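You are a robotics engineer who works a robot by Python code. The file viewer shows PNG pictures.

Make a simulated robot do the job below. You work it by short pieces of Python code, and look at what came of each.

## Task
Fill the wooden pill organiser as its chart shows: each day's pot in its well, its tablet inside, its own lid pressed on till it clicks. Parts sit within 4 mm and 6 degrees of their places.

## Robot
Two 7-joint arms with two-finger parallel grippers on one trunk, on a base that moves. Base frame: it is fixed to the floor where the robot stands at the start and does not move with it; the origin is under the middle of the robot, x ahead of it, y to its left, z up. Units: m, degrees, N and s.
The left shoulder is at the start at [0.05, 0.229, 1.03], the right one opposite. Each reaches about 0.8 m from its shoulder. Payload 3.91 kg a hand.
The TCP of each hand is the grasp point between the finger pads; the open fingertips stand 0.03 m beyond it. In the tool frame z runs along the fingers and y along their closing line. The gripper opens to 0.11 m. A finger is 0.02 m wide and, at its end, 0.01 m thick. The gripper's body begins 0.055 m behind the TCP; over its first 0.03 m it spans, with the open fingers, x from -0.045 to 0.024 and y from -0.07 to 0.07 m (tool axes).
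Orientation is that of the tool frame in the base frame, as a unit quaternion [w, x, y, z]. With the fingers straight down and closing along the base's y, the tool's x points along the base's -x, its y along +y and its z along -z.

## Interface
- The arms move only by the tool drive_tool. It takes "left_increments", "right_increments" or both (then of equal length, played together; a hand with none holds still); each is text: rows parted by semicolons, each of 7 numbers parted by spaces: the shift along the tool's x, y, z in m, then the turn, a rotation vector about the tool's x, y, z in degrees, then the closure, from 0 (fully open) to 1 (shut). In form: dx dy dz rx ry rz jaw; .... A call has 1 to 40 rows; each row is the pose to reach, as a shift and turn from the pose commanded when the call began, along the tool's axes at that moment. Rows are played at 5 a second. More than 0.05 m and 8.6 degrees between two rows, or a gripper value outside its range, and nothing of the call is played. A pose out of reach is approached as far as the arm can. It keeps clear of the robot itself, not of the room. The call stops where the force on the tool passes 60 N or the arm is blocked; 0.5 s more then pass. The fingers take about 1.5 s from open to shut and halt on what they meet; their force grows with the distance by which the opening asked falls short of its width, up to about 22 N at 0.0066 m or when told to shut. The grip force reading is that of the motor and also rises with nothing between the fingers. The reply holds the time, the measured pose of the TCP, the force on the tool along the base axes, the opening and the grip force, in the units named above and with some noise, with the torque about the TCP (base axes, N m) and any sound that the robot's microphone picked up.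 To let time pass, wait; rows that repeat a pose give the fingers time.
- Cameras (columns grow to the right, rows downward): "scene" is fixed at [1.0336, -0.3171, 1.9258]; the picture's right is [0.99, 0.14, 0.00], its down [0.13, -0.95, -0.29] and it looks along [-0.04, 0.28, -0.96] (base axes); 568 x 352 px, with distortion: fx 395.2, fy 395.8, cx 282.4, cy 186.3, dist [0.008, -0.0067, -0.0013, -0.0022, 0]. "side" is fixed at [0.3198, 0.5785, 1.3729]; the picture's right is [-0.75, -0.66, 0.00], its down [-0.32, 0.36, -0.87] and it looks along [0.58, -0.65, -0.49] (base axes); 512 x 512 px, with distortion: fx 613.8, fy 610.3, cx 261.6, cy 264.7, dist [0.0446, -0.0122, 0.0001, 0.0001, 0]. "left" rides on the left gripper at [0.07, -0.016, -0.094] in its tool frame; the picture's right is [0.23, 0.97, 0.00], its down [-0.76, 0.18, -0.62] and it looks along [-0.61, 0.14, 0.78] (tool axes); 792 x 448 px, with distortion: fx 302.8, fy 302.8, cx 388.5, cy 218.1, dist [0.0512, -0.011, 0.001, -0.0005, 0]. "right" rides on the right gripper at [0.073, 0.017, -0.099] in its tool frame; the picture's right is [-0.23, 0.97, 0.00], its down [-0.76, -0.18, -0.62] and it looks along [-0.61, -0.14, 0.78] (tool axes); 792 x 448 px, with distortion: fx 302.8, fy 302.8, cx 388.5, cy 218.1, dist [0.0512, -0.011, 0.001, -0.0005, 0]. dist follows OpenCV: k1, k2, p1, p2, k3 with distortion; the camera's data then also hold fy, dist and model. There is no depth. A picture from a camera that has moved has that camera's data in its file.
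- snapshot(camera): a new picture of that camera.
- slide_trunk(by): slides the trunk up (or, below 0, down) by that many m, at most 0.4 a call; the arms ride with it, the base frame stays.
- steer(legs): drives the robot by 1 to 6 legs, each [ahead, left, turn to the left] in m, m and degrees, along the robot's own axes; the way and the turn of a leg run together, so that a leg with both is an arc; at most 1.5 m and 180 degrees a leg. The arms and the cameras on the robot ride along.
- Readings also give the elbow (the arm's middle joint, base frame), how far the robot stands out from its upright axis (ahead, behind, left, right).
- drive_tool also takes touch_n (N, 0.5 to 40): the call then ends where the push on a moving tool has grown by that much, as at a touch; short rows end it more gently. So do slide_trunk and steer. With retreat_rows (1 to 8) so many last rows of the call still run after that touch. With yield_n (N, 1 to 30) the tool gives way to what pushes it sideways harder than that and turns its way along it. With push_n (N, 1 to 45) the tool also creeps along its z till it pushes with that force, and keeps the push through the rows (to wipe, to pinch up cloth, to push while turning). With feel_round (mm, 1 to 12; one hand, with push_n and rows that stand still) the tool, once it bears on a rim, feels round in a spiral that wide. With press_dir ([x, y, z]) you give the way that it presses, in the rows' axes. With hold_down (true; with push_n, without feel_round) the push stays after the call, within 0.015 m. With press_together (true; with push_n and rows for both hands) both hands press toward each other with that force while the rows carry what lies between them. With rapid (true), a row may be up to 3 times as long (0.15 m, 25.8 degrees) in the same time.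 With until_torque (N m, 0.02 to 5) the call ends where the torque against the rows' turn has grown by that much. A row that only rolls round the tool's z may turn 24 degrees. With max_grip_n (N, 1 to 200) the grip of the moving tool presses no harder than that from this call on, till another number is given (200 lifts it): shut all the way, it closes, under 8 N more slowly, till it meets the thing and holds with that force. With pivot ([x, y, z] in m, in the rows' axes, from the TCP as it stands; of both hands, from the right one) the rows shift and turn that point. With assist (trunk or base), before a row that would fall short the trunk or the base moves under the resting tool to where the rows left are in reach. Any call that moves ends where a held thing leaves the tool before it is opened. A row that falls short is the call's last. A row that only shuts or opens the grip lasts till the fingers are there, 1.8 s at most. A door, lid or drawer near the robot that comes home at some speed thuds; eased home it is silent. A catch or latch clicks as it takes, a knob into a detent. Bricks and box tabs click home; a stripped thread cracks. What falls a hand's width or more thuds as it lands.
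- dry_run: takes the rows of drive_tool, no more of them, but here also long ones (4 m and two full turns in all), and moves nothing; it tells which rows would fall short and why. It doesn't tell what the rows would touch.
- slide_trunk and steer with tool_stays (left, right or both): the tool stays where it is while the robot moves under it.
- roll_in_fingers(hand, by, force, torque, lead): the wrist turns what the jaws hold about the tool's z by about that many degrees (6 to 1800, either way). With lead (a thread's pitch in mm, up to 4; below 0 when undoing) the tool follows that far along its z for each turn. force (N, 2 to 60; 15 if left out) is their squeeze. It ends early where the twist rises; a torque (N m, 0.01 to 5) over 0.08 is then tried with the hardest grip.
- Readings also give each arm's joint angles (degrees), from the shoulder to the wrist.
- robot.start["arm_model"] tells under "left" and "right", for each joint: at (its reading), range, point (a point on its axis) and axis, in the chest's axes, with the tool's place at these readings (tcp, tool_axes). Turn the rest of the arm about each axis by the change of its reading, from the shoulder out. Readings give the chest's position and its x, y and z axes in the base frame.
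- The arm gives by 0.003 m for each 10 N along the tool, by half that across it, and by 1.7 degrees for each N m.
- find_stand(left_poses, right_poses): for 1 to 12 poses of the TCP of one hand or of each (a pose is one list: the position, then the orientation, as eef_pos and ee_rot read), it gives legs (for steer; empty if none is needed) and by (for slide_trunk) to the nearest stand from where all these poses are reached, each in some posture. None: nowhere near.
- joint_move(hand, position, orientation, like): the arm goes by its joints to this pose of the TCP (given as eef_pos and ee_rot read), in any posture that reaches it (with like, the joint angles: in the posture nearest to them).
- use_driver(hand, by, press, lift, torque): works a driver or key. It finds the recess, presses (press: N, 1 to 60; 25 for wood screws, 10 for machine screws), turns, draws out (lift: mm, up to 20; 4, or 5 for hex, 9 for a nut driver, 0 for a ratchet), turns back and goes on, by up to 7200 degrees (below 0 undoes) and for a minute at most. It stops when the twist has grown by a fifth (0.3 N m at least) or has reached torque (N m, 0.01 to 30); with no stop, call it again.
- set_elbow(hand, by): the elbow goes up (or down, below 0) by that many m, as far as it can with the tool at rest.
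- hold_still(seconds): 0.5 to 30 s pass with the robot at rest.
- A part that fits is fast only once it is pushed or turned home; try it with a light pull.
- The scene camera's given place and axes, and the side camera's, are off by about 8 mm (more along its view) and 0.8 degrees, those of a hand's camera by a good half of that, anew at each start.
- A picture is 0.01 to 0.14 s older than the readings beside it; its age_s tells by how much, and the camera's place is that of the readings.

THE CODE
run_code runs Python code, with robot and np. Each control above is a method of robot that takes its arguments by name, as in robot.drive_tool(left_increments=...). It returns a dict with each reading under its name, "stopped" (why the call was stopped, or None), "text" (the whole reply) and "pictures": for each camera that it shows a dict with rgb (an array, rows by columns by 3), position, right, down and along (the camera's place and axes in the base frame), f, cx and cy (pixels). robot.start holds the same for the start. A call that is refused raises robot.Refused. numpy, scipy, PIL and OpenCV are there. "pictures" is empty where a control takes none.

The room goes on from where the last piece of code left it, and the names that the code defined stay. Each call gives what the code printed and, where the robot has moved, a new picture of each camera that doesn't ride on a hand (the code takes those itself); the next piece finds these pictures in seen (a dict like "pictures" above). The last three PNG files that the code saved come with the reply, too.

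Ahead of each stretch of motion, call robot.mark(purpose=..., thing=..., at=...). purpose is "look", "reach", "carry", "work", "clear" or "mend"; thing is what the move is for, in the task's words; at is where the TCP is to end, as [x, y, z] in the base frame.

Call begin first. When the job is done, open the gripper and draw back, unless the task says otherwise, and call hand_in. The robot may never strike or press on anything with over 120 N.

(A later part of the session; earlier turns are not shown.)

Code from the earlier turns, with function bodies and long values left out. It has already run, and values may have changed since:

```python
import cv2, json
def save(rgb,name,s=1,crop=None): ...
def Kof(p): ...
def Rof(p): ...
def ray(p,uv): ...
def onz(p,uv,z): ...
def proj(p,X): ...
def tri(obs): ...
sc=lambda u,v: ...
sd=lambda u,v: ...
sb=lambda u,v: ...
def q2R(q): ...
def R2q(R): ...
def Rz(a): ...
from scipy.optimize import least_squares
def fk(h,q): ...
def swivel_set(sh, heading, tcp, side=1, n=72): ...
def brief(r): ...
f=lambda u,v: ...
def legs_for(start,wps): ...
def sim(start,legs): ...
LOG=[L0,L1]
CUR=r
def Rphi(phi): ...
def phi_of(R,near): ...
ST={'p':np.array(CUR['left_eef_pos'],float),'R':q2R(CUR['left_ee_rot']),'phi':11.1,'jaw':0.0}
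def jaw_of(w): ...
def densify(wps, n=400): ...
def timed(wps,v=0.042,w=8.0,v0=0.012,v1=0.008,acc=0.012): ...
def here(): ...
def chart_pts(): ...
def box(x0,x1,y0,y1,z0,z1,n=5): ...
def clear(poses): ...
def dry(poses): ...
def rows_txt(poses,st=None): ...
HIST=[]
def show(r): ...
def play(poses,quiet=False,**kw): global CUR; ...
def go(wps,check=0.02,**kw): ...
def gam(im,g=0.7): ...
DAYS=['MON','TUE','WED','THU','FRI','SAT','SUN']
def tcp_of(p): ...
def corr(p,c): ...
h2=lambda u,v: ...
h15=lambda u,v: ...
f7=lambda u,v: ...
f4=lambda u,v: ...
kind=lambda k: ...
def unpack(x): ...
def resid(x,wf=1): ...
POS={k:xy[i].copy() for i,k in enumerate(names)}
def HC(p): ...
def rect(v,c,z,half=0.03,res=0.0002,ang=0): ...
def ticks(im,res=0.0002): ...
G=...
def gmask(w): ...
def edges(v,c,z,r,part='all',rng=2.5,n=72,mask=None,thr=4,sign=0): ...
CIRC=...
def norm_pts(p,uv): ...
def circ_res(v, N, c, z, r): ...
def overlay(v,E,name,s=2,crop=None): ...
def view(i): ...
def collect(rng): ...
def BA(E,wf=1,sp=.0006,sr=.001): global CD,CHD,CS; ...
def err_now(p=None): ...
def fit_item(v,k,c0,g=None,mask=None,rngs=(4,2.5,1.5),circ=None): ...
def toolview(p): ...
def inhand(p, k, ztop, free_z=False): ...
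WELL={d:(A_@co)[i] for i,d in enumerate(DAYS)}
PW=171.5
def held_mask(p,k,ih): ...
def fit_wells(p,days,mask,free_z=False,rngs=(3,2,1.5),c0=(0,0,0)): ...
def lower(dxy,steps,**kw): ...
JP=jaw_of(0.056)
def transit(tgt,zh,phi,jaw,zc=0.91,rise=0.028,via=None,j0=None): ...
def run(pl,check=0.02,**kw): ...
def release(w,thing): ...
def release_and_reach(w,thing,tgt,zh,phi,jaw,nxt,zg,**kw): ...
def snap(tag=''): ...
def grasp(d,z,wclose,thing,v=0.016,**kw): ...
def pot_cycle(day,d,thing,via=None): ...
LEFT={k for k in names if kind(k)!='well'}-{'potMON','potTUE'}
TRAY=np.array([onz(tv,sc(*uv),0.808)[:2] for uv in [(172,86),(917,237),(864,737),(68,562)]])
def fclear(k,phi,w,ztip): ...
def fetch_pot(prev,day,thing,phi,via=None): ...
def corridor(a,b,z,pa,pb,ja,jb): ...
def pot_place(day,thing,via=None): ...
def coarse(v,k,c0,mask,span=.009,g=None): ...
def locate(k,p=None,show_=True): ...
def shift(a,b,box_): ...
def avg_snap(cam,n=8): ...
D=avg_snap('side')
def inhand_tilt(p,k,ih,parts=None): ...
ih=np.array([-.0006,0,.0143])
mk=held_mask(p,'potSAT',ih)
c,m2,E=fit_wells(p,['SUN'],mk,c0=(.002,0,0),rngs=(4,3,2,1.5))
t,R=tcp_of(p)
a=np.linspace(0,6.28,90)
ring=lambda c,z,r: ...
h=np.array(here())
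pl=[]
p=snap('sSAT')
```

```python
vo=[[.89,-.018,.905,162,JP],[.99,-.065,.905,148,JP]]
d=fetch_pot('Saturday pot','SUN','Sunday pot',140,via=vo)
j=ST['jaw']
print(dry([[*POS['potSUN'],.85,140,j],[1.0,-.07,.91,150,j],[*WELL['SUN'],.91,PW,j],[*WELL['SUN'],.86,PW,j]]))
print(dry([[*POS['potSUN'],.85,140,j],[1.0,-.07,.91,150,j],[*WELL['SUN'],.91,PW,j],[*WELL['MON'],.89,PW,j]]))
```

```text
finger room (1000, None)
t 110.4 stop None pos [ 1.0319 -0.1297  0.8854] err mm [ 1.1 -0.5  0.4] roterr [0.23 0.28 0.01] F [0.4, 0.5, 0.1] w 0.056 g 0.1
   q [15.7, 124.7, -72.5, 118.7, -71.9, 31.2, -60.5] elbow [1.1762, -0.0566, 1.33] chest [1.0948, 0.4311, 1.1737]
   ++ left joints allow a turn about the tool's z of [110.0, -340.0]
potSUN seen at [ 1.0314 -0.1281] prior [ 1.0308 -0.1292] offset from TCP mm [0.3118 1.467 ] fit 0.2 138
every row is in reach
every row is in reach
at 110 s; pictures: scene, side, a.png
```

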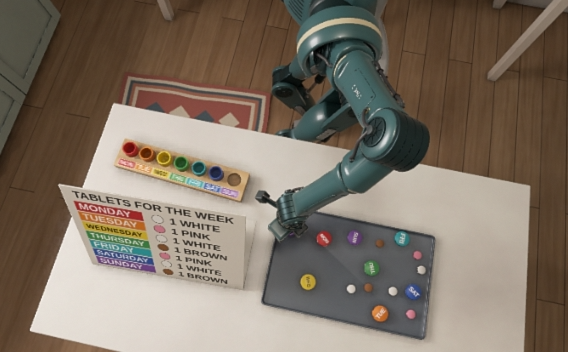

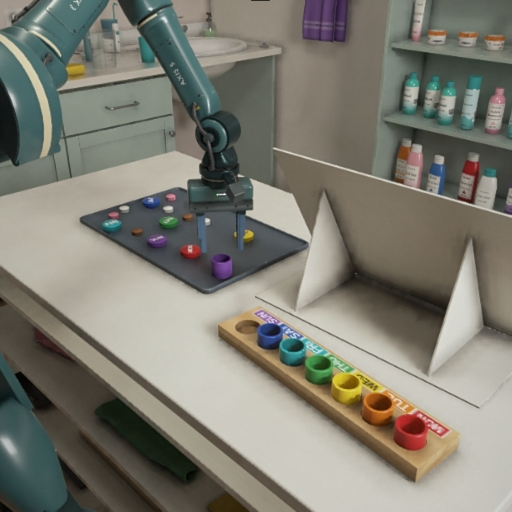

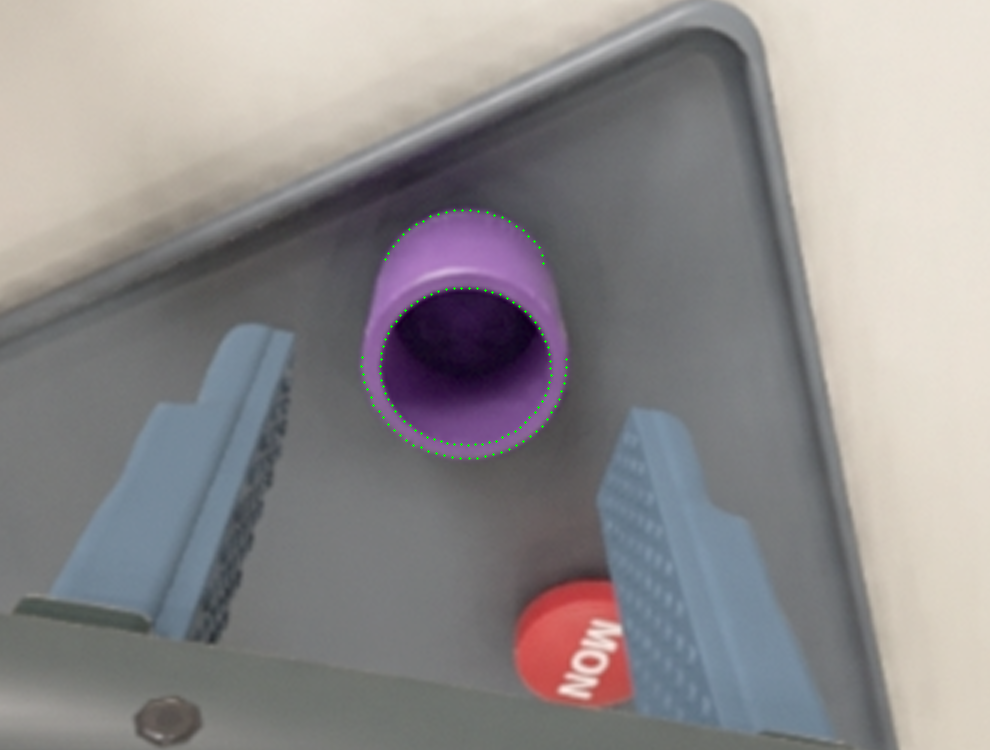

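```python
r=grasp(d,0.8503,0.030,'Sunday pot');assert r['stopped'] is None and 0.036<r['left_grip_width']<0.040
j=ST['jaw'];w=WELL['SUN'];robot.mark(purpose='carry',thing='Sunday pot',at=[*map(float,w),0.860])
pl=transit(w+[.001,.0005],0.880,PW,j,zc=0.905,rise=0.028,via=[[.97,-.06,.905,152,j]])
r=run(np.vstack([pl,pl[-1]]));assert r['stopped'] is None
p=snap('pSUN');p['rgb']=avg_snap('left',4);ih,m,E1=inhand(p,'potSUN',0.015,True);mk=held_mask(p,'potSUN',ih)
c,m2,E=fit_wells(p,['SUN'],mk,c0=(.001,.0005,0));t,R=tcp_of(p);B=t+R@(ih+[0,0,.033]);dxy=WELL['SUN']+c[:2]-B[:2]
print('inhand',ih*1e3,round(m,2),'well corr',c*1e3,round(m2,2),[len(e) for e in E],'dxy',dxy*1e3,B)
G['zq']=G['zb']+G['zp']-G['zt']
cq,mq,nq,Eq=fit_item(HC(p),'potSAT',WELL['SAT']+c[:2],mask=mk,circ=[('zq','rpi','all'),('zq','rpo','far')],rngs=(2.5,2,1.5));print('SAT pot',(cq-WELL['SAT'])*1e3,mq,nq)
overlay(p,E+E1+Eq,'b.png',5,(290,0,490,270))
```

```text
t 112.6 stop None pos [ 1.0301 -0.1268  0.8513] err mm [-1.1  0.9  1. ] roterr [0.08 0.22 0.01] F [1.2, 0.2, -0.3] w 0.0378 g 21.5
   q [11.4, 119.2, -72.2, 116.5, -78.2, 27.1, -54.6] elbow [1.1661, -0.0737, 1.305] chest [1.0948, 0.4311, 1.1737]
   ++ left_mean force [0.1, 0.05, -0.09]
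   ++ right_mean force [0.31, 0.04, -0.08]
   ++ left joints allow a turn about the tool's z of [120.0, -360.0]
t 115.0 stop None pos [ 0.8537 -0.0104  0.8815] err mm [-2.5 -1.1  1.5] roterr [ 0.22 -0.13  0.12] F [0.5, 0.0, -0.3] w 0.0378 g 21.5
   q [-29.8, 108.3, -0.6, 122.3, -92.5, 55.0, 18.5] elbow [1.0829, -0.1047, 1.2437] chest [1.0937, 0.4318, 1.1702]
   ++ left joints allow a turn about the tool's z of [190.0, -150.0]
inhand [-1.5875  0.0043 14.6592] 0.22 well corr [1.3915 1.3686 0.0009] 0.13 [45] dxy [-0.3039  1.6117] [ 0.8569 -0.0101  0.8342]
SAT pot [1.0499 1.6419] 0.1910227124982098 117
at 115 s; pictures: scene, side, b.png
```

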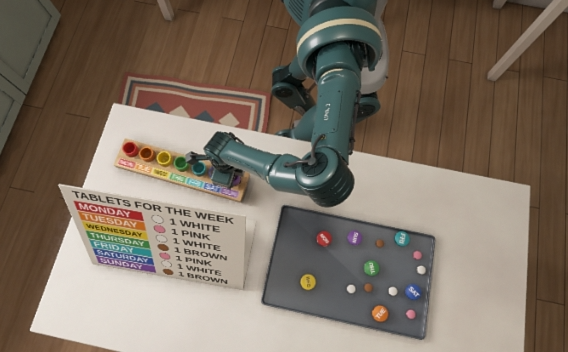

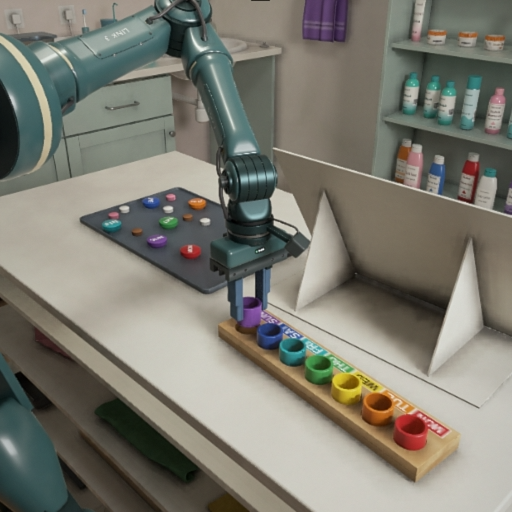

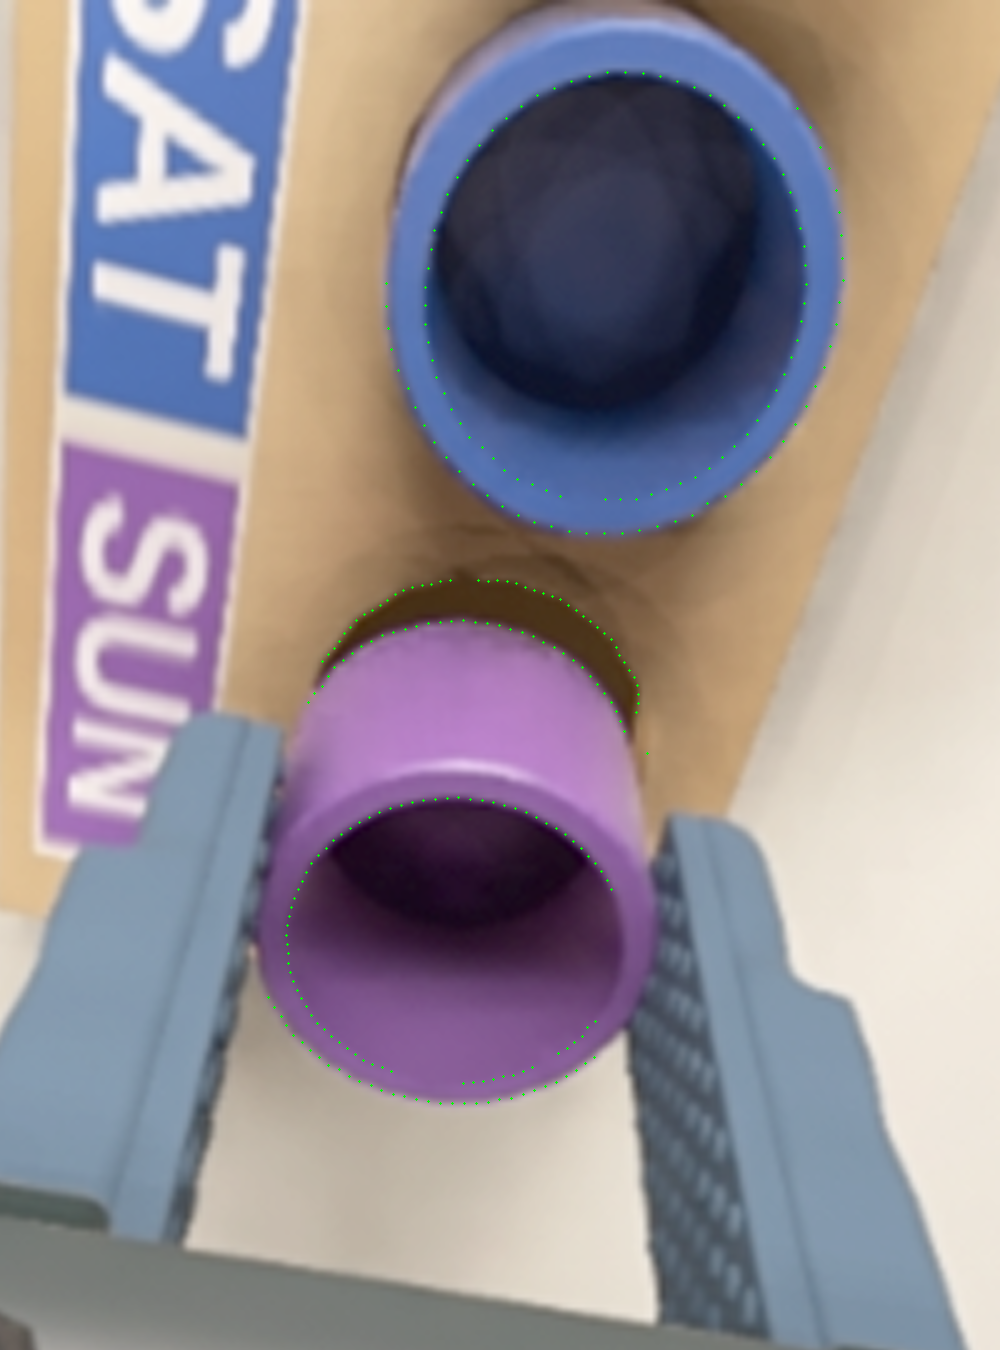

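```python
ref=cq-WELL['SUN']-c[:2]   # SAT pot relative to the SUN well
r=play(lower([-.0004,.0015],np.array([1.5,2.5,2.2,1.3,.3])*1e-3),touch_n=5)
p=snap('qSUN');mk=held_mask(p,'potSUN',ih)
cq2,mq,nq,Eq=fit_item(HC(p),'potSAT',cq,mask=mk,circ=[('zq','rpi','all'),('zq','rpo','far')],rngs=(2.5,2,1.5));t,R=tcp_of(p);B=t+R@(ih+[0,0,.033]);dxy=cq2-ref-B[:2];print(mq,nq,'dxy',dxy*1e3,B)
assert r['stopped'] is None and np.abs(dxy).max()<.002
s=np.array([.5,1.5,2,2.5,2.5,2.3,1.5,.8,.3,0]);r=play(lower(dxy*.8,s/s.sum()*(B[2]-G['zb']+.0004)),touch_n=6)
p=snap('sSUN');save(gam(p['rgb']),'c.png',3,(280,0,490,260))
```

```text
t 116.2 stop None pos [ 0.8556 -0.0081  0.8735] err mm [-0.2 -0.3  1.3] roterr [ 0.23 -0.02  0.01] F [-0.4, 0.3, -0.7] w 0.0378 g 21.8
   q [-32.7, 108.4, 0.7, 122.2, -93.8, 53.7, 19.4] elbow [1.0793, -0.1064, 1.2438] chest [1.0938, 0.4318, 1.1702]
   ++ left joints allow a turn about the tool's z of [190.0, -150.0]
0.18965101444994847 120 dxy [-0.5503 -0.4458] [ 0.8576 -0.008   0.8261]
t 118.4 stop None pos [ 0.8559 -0.0091  0.8601] err mm [ 0.5 -0.9  1.7] roterr [ 0.11 -0.01  0.01] F [0.4, 0.1, 1.0] w 0.0378 g 21.7
   q [-37.7, 108.8, 3.0, 121.2, -95.5, 51.5, 20.5] elbow [1.0688, -0.1094, 1.2383] chest [1.0938, 0.4319, 1.1702]
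   ++ left joints allow a turn about the tool's z of [190.0, -150.0]
at 118 s; pictures: scene, side, c.png
```

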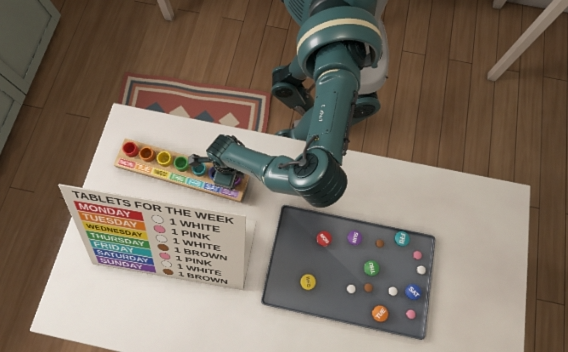

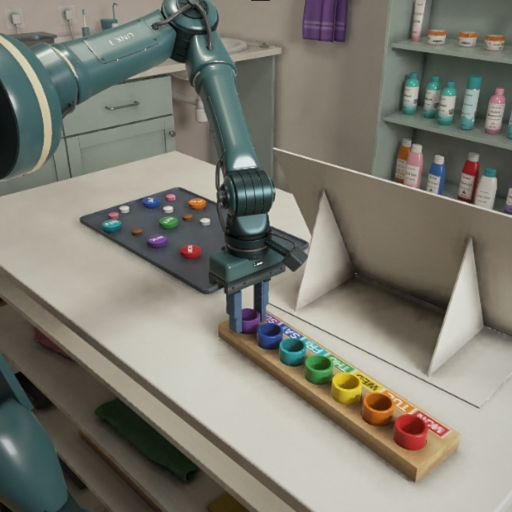

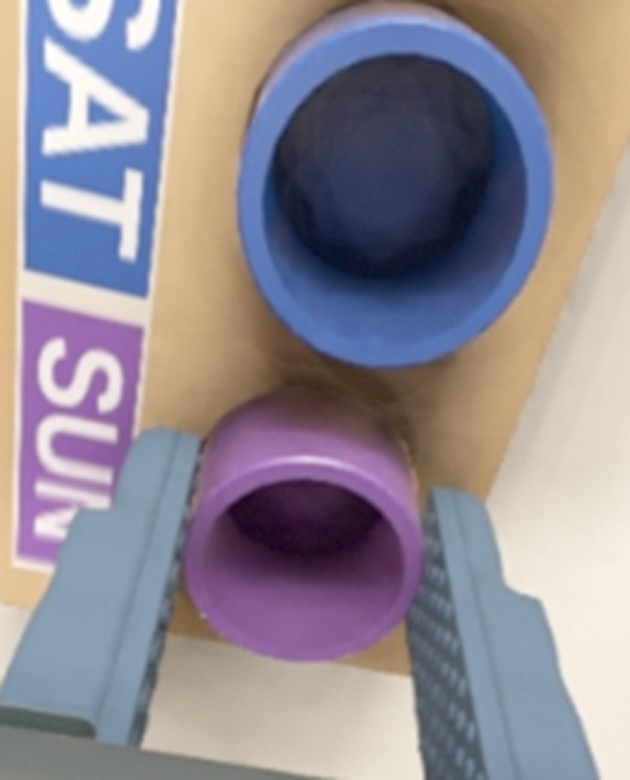

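```python
TW=0.034;JT=jaw_of(TW)
plan=[('MON','w1'),('TUE','p1'),('WED','w2'),('THU','b2'),('FRI','p2'),('SAT','w3'),('SUN','b1')]
keep=set(LEFT);print(LEFT)
for day,k in plan:
    print(day,k,POS[k],[(ph,fclear(k,ph,TW,.808)[0]) for ph in range(120,310,10)]);LEFT.discard(k)
LEFT=keep
# tray rim from a hand picture
p=[q for q in LOG[5:] if q['tag']=='hpotTUE'][0];v=HC(p)
pts=np.vstack([np.linspace([*TRAY[i],.808],[*TRAY[(i+1)%4],.808],120) for i in range(4)]);pts=pts[(pts-v['position'])@v['along']>.05]
overlay(p,[proj(v,pts)],'a.png',3,(230,30,680,300))
p=[q for q in LOG[5:] if q['tag']=='hpotFRI'][0];v=HC(p);pts=np.vstack([np.linspace([*TRAY[i],.808],[*TRAY[(i+1)%4],.808],120) for i in range(4)]);pts=pts[(pts-v['position'])@v['along']>.05]
overlay(p,[proj(v,pts)],'b.png',2)
```

```text
{'p2', 'b2', 'lidTHU', 'w3', 'p1', 'lidWED', 'lidTUE', 'lidMON', 'w1', 'w2', 'lidSAT', 'lidFRI', 'lidSUN', 'b1'}
MON w1 [ 1.2175 -0.2659] [(120, 5), (130, 5), (140, 8), (150, 13), (160, 17), (170, 21), (180, 24), (190, 27), (200, 26), (210, 23), (220, 20), (230, 15), (240, 11), (250, 7), (260, 5), (270, 5), (280, 7), (290, 6), (300, 5)]
TUE p1 [ 1.3912 -0.1496] [(120, 9), (130, 11), (140, 13), (150, 10), (160, 6), (170, 3), (180, 3), (190, 4), (200, 4), (210, 3), (220, 3), (230, 5), (240, 8), (250, 8), (260, 9), (270, 9), (280, 8), (290, 8), (300, 9)]
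WED w2 [ 1.3291 -0.2558] [(120, 4), (130, 6), (140, 9), (150, 14), (160, 18), (170, 21), (180, 21), (190, 23), (200, 21), (210, 18), (220, 13), (230, 9), (240, 5), (250, 3), (260, 4), (270, 5), (280, 5), (290, 3), (300, 4)]
THU b2 [ 1.2612 -0.2559] [(120, 13), (130, 8), (140, 5), (150, 3), (160, 3), (170, 4), (180, 4), (190, 3), (200, 3), (210, 5), (220, 8), (230, 13), (240, 17), (250, 21), (260, 24), (270, 24), (280, 21), (290, 17), (300, 13)]
FRI p2 [ 1.3803 -0.3081] [(120, 8), (130, 10), (140, 10), (150, 7), (160, 7), (170, 8), (180, 8), (190, 7), (200, 7), (210, 8), (220, 10), (230, 8), (240, 7), (250, 7), (260, 8), (270, 8), (280, 7), (290, 7), (300, 8)]
SAT w3 [ 1.403  -0.1906] [(120, -6), (130, -4), (140, -2), (150, 2), (160, 6), (170, 10), (180, 11), (190, 6), (200, 2), (210, -1), (220, -4), (230, -6), (240, -7), (250, -7), (260, -6), (270, -6), (280, -7), (290, -7), (300, -6)]
SUN b1 [ 1.2852 -0.1335] [(120, 14), (130, 13), (140, 14), (150, 17), (160, 17), (170, 18), (180, 18), (190, 17), (200, 17), (210, 18), (220, 20), (230, 22), (240, 20), (250, 16), (260, 14), (270, 13), (280, 14), (290, 15), (300, 14)]
at 118 s; pictures: a.png, b.png
```

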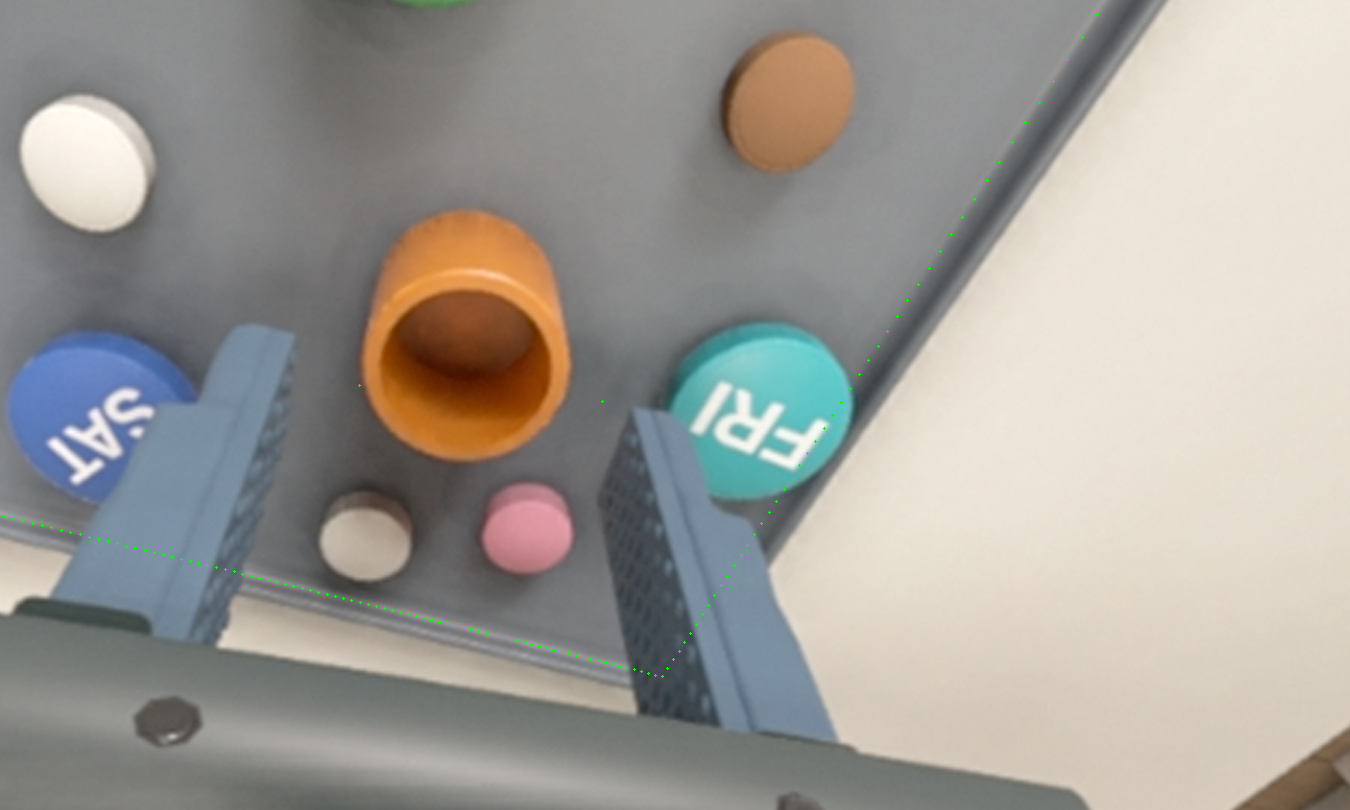

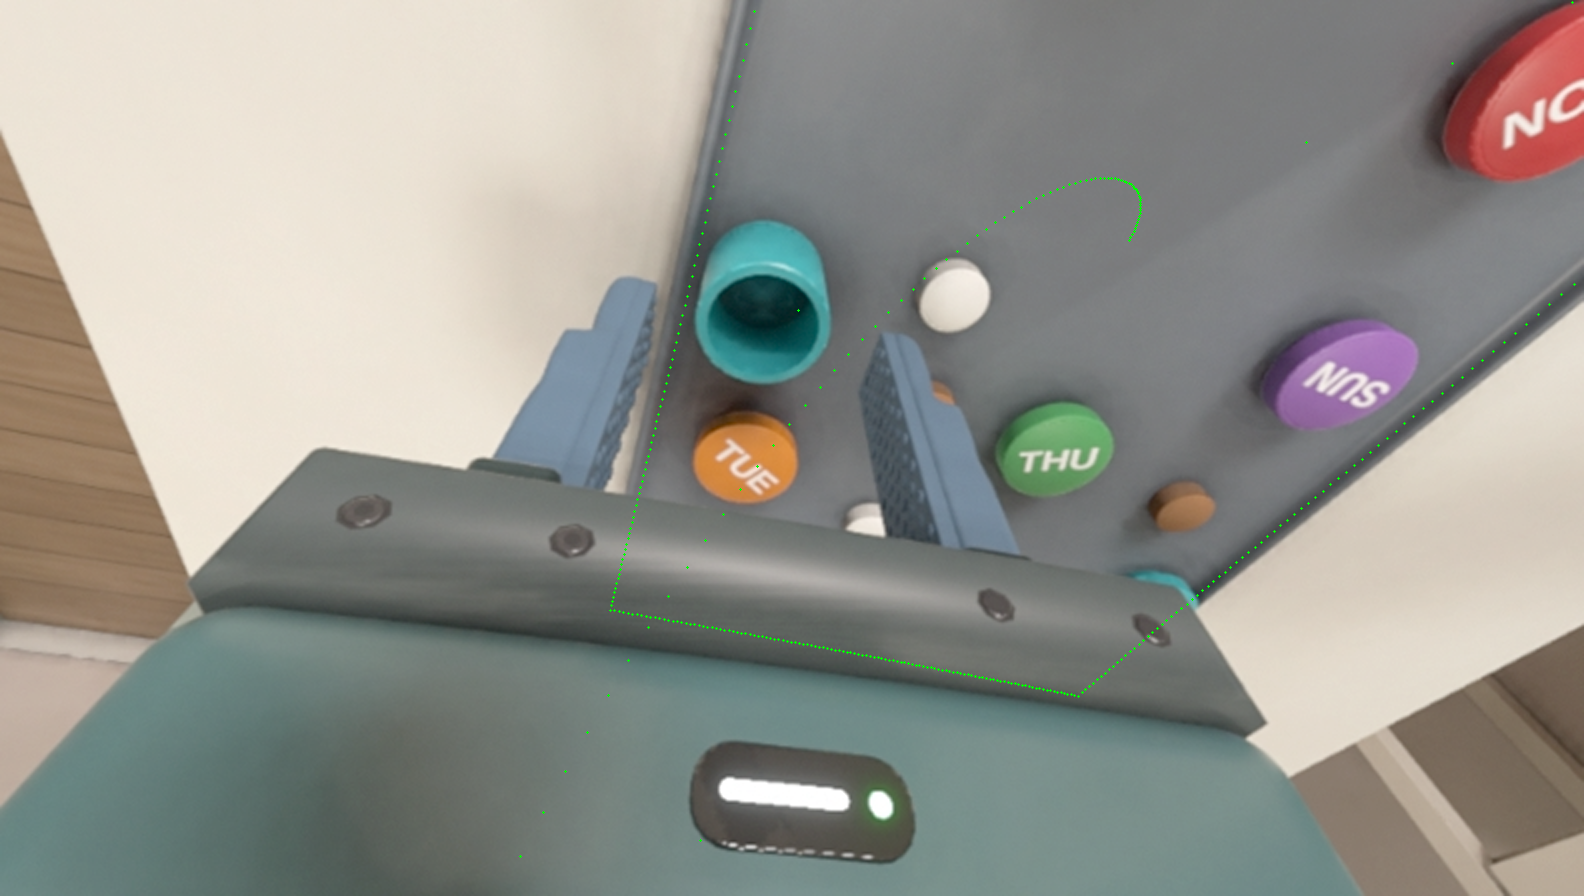

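```python
COL={'w':'white tablet','p':'pink tablet','b':'brown tablet'}
NAME=dict(zip(DAYS,['Monday','Tuesday','Wednesday','Thursday','Friday','Saturday','Sunday']))
def fetch_tab(day,k,phi,j0=None,rise=0.012):
    print('finger room',fclear(k,phi,TW,.808));assert fclear(k,phi,TW,.808)[0]>6
    robot.mark(purpose='reach',thing=f'{COL[k[0]]} for {NAME[day]}',at=[*map(float,POS[k]),0.838])
    pl=transit(POS[k]+[.0005,.0005],0.858,phi,JT,zc=0.90,rise=rise)
    r=run(pl);assert r['stopped'] is None
    d,m,n=locate(k);assert m<.5 and n>40 and np.abs(d).max()<.006
    return d
pl=transit(POS['w1'],0.858,175,JT,zc=0.90,rise=.028,j0=JP);print(pl.round(3),clear(pl),dry(pl))
release(0.056,'Sunday pot')
d=fetch_tab('MON','w1',175,rise=.028)
```

```text
[[  0.856  -0.008   0.871 171.5     0.491]
 [  0.86   -0.01    0.89  171.529   0.494]
 [  0.888  -0.019   0.896 171.764   0.521]
 [  0.925  -0.031   0.898 172.059   0.559]
 [  0.968  -0.045   0.9   172.398   0.603]
 [  1.01   -0.063   0.9   172.767   0.633]
 [  1.047  -0.088   0.9   173.176   0.65 ]
 [  1.081  -0.119   0.899 173.593   0.664]
 [  1.112  -0.152   0.899 173.997   0.675]
 [  1.142  -0.187   0.898 174.375   0.684]
 [  1.17   -0.219   0.896 174.685   0.689]
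 [  1.194  -0.243   0.894 174.875   0.691]
 [  1.207  -0.256   0.877 174.954   0.691]
 [  1.214  -0.263   0.864 174.987   0.691]
 [  1.217  -0.266   0.858 175.      0.691]] 0.045078918191223935 every row is in reach
finger room (22, 'b2')
t 122.7 stop None pos [ 1.2146 -0.2656  0.8582] err mm [-3.4 -0.2  0.2] roterr [-0.12 -0.11 -0.04] F [0.5, 0.4, 0.8] w 0.0336 g 0.1
   q [49.3, 120.3, -111.8, 79.3, -46.7, 43.3, -81.0] elbow [1.2516, -0.0554, 1.255] chest [1.0945, 0.4318, 1.1722]
   ++ left joints allow a turn about the tool's z of [100.0, -310.0]
w1 seen at [ 1.2197 -0.2641] prior [ 1.2175 -0.2659] offset from TCP mm [3.258  1.3603] fit 0.26 48
at 123 s; pictures: scene, side, a.png
```

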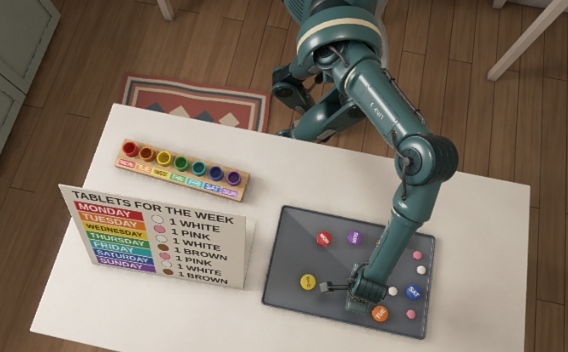

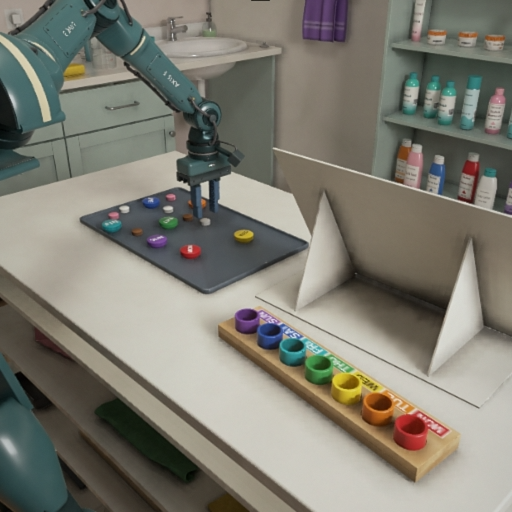

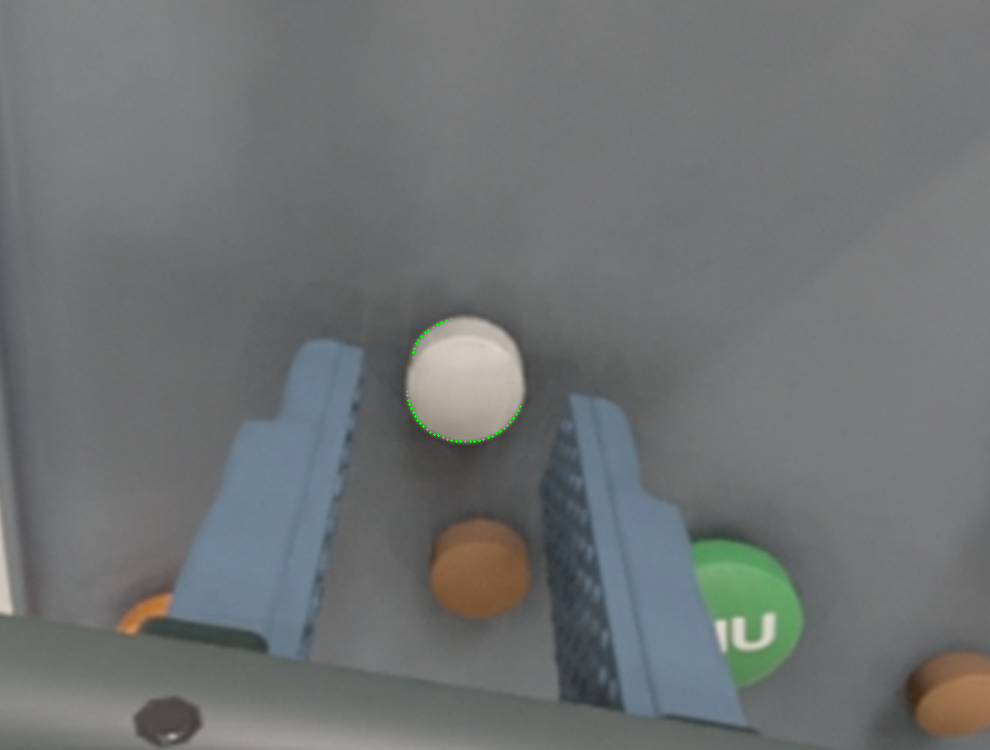

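```python
p=LOG[-1];v=HC(p);x=np.r_[POS['w1']+[.002,.0018],.0106,G['zt']]
for rng in(3,2,1.5):
    Ea=edges(v,x[:2],G['ztab'],x[2],'far',rng);Eb=edges(v,x[:2],x[3],x[2],'near',rng);Na,Nb=norm_pts(v,Ea),norm_pts(v,Eb)
    s=least_squares(lambda x:np.r_[circ_res(v,Na,x[:2],G['ztab'],x[2]),circ_res(v,Nb,x[:2],x[3],x[2])],x,x_scale=1e-3,loss='soft_l1',f_scale=.3);x=s.x
print(x,len(Ea),len(Eb),np.median(np.abs(s.fun)))
G['rt']=float(x[2]);d=x[:2]-tcp_of(p)[0][:2];print(d)
def tab_pick(day,k,d):
    r=grasp(d,0.8368,0.012,f'{COL[k[0]]} for {NAME[day]}',v=.012,max_grip_n=10);assert r['stopped'] is None and 0.018<r['left_grip_width']<0.024
    LEFT.discard(k)
def pot_fit(p,day,mk,c0=None):
    v=HC(p);circ=[('zq','rpi','all'),('zq','rpo','far')]
    return fit_item(v,'pot',WELL[day]+[.001,.0007] if c0 is None else c0,mask=mk,circ=circ,rngs=(2.5,2.5,2,1.5))
def tab_carry(day,k):
    w=WELL[day];robot.mark(purpose='carry',thing=f'{COL[k[0]]} for {NAME[day]}',at=[*map(float,w),0.878])
    r=run(transit(w+[.001,.0007],0.884,PW,ST['jaw'],zc=0.902,rise=0.026));assert r['stopped'] is None and r['left_grip_width']>.017
    p=snap('t'+day);ih,m,E1=inhand(p,k,0.025,False);mk=held_mask(p,k,ih)
    CIRC['potw']=[('zq','rpi','all'),('zq','rpo','far')]
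    cq,mq,nq,Eq=pot_fit(p,day,mk);t,R=tcp_of(p);B=t+R@(ih+[0,0,.009]);dxy=cq-B[:2]
    print('inhand',ih*1e3,round(m,2),'pot-well',(cq-w)*1e3,round(mq,2),nq,'dxy',dxy*1e3,'tip z',t[2]-.03)
    overlay(p,Eq+E1,'b.png',5,(300,90,470,260))
    return dxy,t[2]-.03,mq,nq
tab_pick('MON','w1',d)
dxy,tz,mq,nq=tab_carry('MON','w1')
```

```text
[ 1.2191 -0.2638  0.0108  0.8043] 38 30 0.04994944106127969
[0.0027 0.0017]
t 124.9 stop None pos [ 1.2208 -0.2644  0.8387] err mm [ 0.2 -0.7  1.9] roterr [ 0.01  0.34 -0.16] F [0.0, -0.4, 0.4] w 0.0209 g 10.7
   q [52.5, 118.3, -116.7, 77.4, -44.9, 41.1, -83.3] elbow [1.2513, -0.0595, 1.2446] chest [1.0946, 0.4318, 1.1722]
   ++ left_mean force [0.21, -0.17, -0.13]
   ++ right_mean force [0.01, 0.11, -0.28]
   ++ left joints allow a turn about the tool's z of [100.0, -310.0]
t 130.4 stop None pos [0.5486 0.0365 0.8853] err mm [-0.2 -0.3  1.3] roterr [-0.11  0.01  0.35] F [-0.1, 0.1, 0.4] w 0.0209 g 10.2
   q [72.6, 28.2, -70.5, 48.8, -108.7, 88.1, -1.1] elbow [0.8495, 0.0169, 1.0918] chest [1.0943, 0.4313, 1.1699]
   ++ left joints allow a turn about the tool's z of [170.0, -180.0]
inhand [ 3.1293  0.0667 25.0003] 0.19 pot-well [-0.4117  1.7086] 0.08 25 dxy [1.9076 0.9383] tip z 0.8553446088042149
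at 130 s; pictures: scene, side, b.png
```

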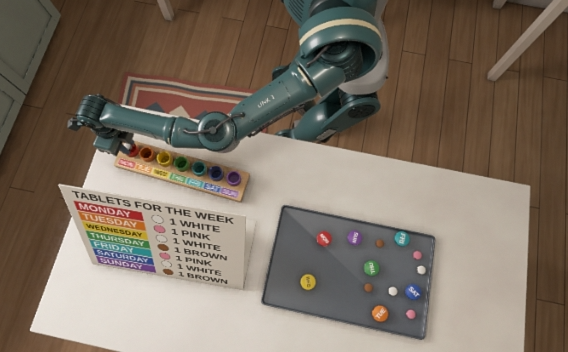

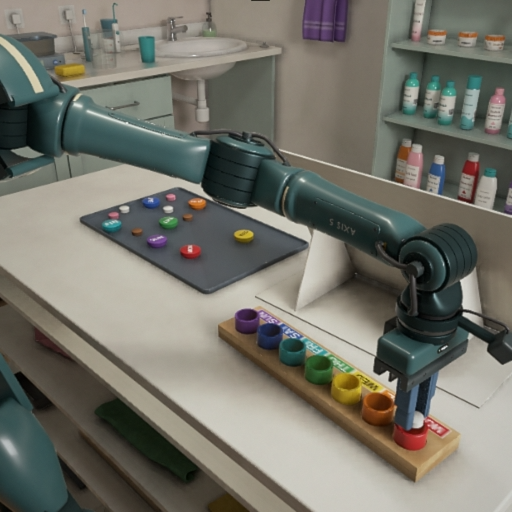

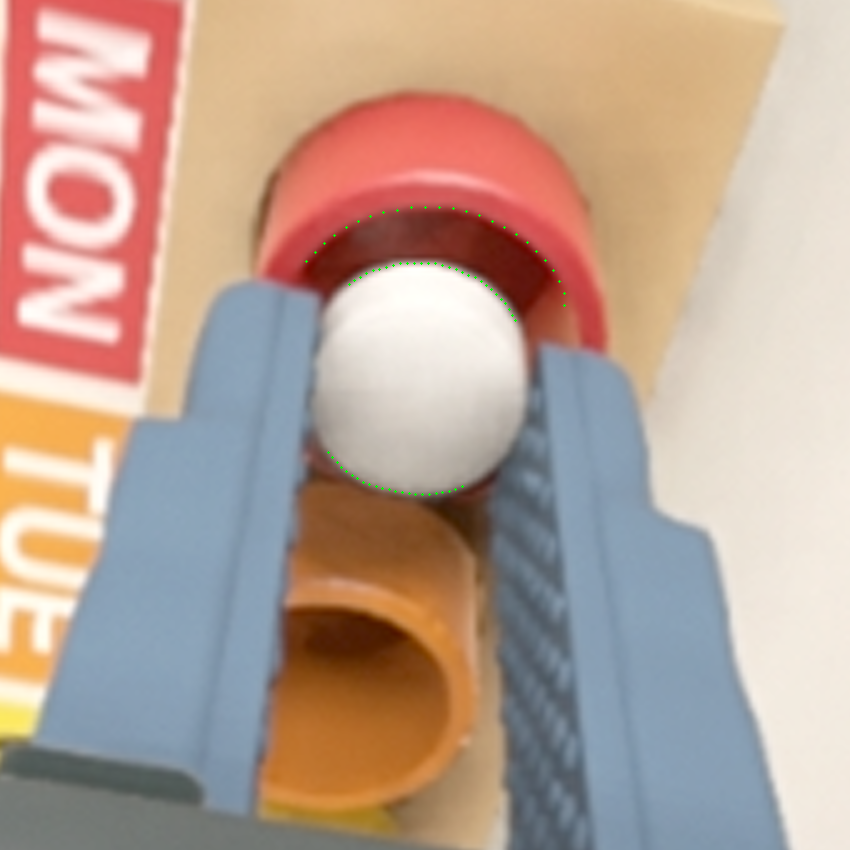

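```python
def tab_drop(day,k,dxy,tz):
    dz=float(np.clip(tz-G['zq']-.0017,.004,.011));pl=lower(dxy*.85,np.array([.25,.35,.27,.13,0])*dz)
    r=play(pl,touch_n=3);assert r['stopped'] is None
    robot.mark(purpose='clear',thing=f'{COL[k[0]]} for {NAME[day]}',at=[float(a) for a in ST['p']])
    h=here();r=play([[*h[:4],JT]])
    p=snap('d'+day);save(gam(p['rgb']),'c.png',5,(300,90,470,260))
tab_drop('MON','w1',dxy,tz)
```

```text
t 131.6 stop None pos [0.5523 0.0361 0.8777] err mm [ 1.9 -1.5  1.6] roterr [-0.11  0.01  0.35] F [0.7, 0.1, 1.3] w 0.0209 g 10.7
   q [71.8, 28.5, -70.6, 49.3, -108.9, 87.4, -0.8] elbow [0.8516, 0.0168, 1.0874] chest [1.0944, 0.4313, 1.1699]
   ++ left joints allow a turn about the tool's z of [170.0, -180.0]
t 132.2 stop None pos [0.5494 0.037  0.8788] err mm [-1.  -0.6  2.7] roterr [0.   0.   0.35] F [-0.2, -0.1, 0.0] w 0.0341 g 0.1
   q [71.9, 28.2, -70.6, 48.9, -108.9, 87.4, -1.0] elbow [0.8533, 0.0184, 1.0901] chest [1.0944, 0.4313, 1.1699]
   ++ left_mean force [-0.01, 0.09, 0.04]
   ++ right_mean force [-0.21, 0.08, 0.12]
   ++ left joints allow a turn about the tool's z of [170.0, -180.0]
at 132 s; pictures: scene, side, c.png
```

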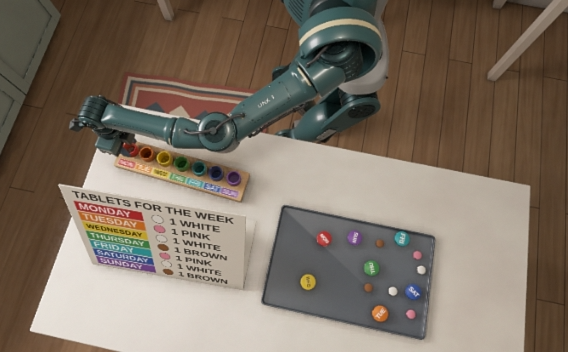

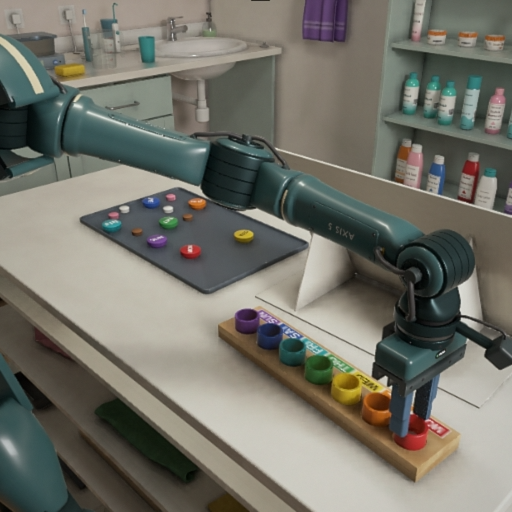

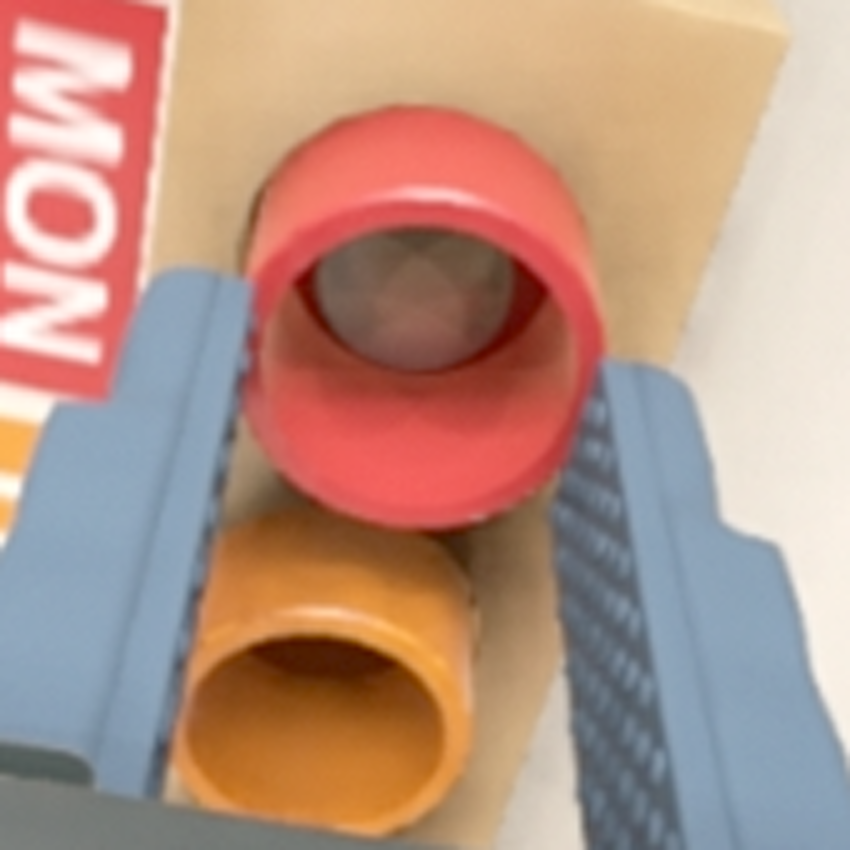

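```python
G['zti']=G['zb']+.003+.009
def check_tab(p,day):
    mk=gmask(p['w']);v=HC(p);cq,mq,nq,Eq=pot_fit(p,day,mk)
    m2=np.ones_like(mk);cv2.fillConvexPoly(m2,np.round(proj(v,ring(cq,G['zq'],G['rpi']-.0012))).astype(np.int32),0);m2|=mk
    CIRC['tabin']=[('zti','rt','all')]
    best=None
    for o in[(0,0),(.003,0),(-.003,0),(0,.003),(0,-.003)]:
        try: c,m,n,E=fit_item(v,'tab',cq+o,mask=m2,circ=CIRC['tabin'],rngs=(4,3,2,1.5))
        except Exception: continue
        sc_=n/(m+.2)
        if best is None or sc_>best[0]: best=(sc_,c,m,n,E)
    _,c,m,n,E=best;print(day,'tablet off pot centre mm',((c-cq)*1e3).round(1),round(m,2),n,'pot-well',((cq-WELL[day])*1e3).round(1),round(mq,2),nq)
    overlay(p,E+Eq,'c.png',5,(300,90,470,260))
check_tab(LOG[-1],'MON')
def fetch_tab(day,k,phi,rise=0.012):
    print('finger room',fclear(k,phi,TW,.808));assert fclear(k,phi,TW,.808)[0]>6
    robot.mark(purpose='reach',thing=f'{COL[k[0]]} for {NAME[day]}',at=[*map(float,POS[k]),0.838])
    pl=transit(POS[k]+[.0015,.001],0.858,phi,JT,zc=0.90,rise=rise)
    r=run(pl);assert r['stopped'] is None
    d,m,n=locate(k);assert m<.5 and n>40 and np.abs(d).max()<.006
    return d*.8
def tab_cycle(day,k,phi):
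    d=fetch_tab(day,k,phi);tab_pick(day,k,d);dxy,tz,mq,nq=tab_carry(day,k)
    assert mq<.4 and nq>14 and np.abs(dxy).max()<.005
    tab_drop(day,k,dxy,tz);check_tab(LOG[-1],day)
tab_cycle('TUE','p1',142)
```

```text
MON tablet off pot centre mm [ 0.9 -0.6] 0.38 40 pot-well [-0.2  1.5] 0.19 77
finger room (14, 'rim')
t 137.3 stop None pos [ 1.3929 -0.1497  0.8571] err mm [ 0.2 -1.1 -0.9] roterr [-0.03  0.25 -0.03] F [-0.9, -0.3, -0.8] w 0.0341 g 0.0
   q [61.6, 142.8, -133.9, 85.2, -43.9, 38.4, -139.9] elbow [1.3408, 0.0438, 1.2734] chest [1.0952, 0.4315, 1.1715]
   ++ left joints allow a turn about the tool's z of [40.0, -360.0]
p1 seen at [ 1.3914 -0.1513] prior [ 1.3912 -0.1496] offset from TCP mm [-1.0873 -2.2009] fit 0.19 63
t 139.4 stop None pos [ 1.3937 -0.15    0.8371] err mm [1.9 0.3 0.3] roterr [-0.18  0.18 -0.07] F [-0.8, -0.1, 0.4] w 0.0211 g 8.8
   q [65.1, 140.8, -136.8, 82.6, -44.4, 37.3, -139.9] elbow [1.3433, 0.0324, 1.255] chest [1.0951, 0.4316, 1.1715]
   ++ left_mean force [-0.06, 0.02, 0.16]
   ++ right_mean force [-0.1, -0.09, -0.14]
   ++ left joints allow a turn about the tool's z of [40.0, -340.0]
Traceback (most recent call last):
  File "code45", line 27, in <module>
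    tab_cycle('TUE','p1',142)
    ~~~~~~~~~^^^^^^^^^^^^^^^^
  File "code45", line 24, in tab_cycle
    d=fetch_tab(day,k,phi);tab_pick(day,k,d);dxy,tz,mq,nq=tab_carry(day,k)
                                                          ~~~~~~~~~^^^^^^^
  File "code43", line 16, in tab_carry
    r=run(transit(w+[.001,.0007],0.884,PW,ST['jaw'],zc=0.902,rise=0.026));assert r['stopped'] is None and r['left_grip_width']>.017
  File "code24", line 30, in run
    if c<check or 'every row' not in t or len(pl)>40: raise RuntimeError(f'clear {c} {t} n={len(pl)}')
                                                      ^^^^^^^^^^^^^^^^^^^^^^^^^^^^^^^^^^^^^^^^^^^^^^^^
RuntimeError: clear 0.06152640700593988 left hand would fall short: row 21, 22, 23 (row 21: joint 1, 2 at its end (1 is at the shoulder); short by 0.012 m and 0.0 degrees; another posture of the arm reaches the last pose; with assist the robot looks for a place from which the rows are in reach) n=23
at 139 s; pictures: scene, side, c.png, a.png
```

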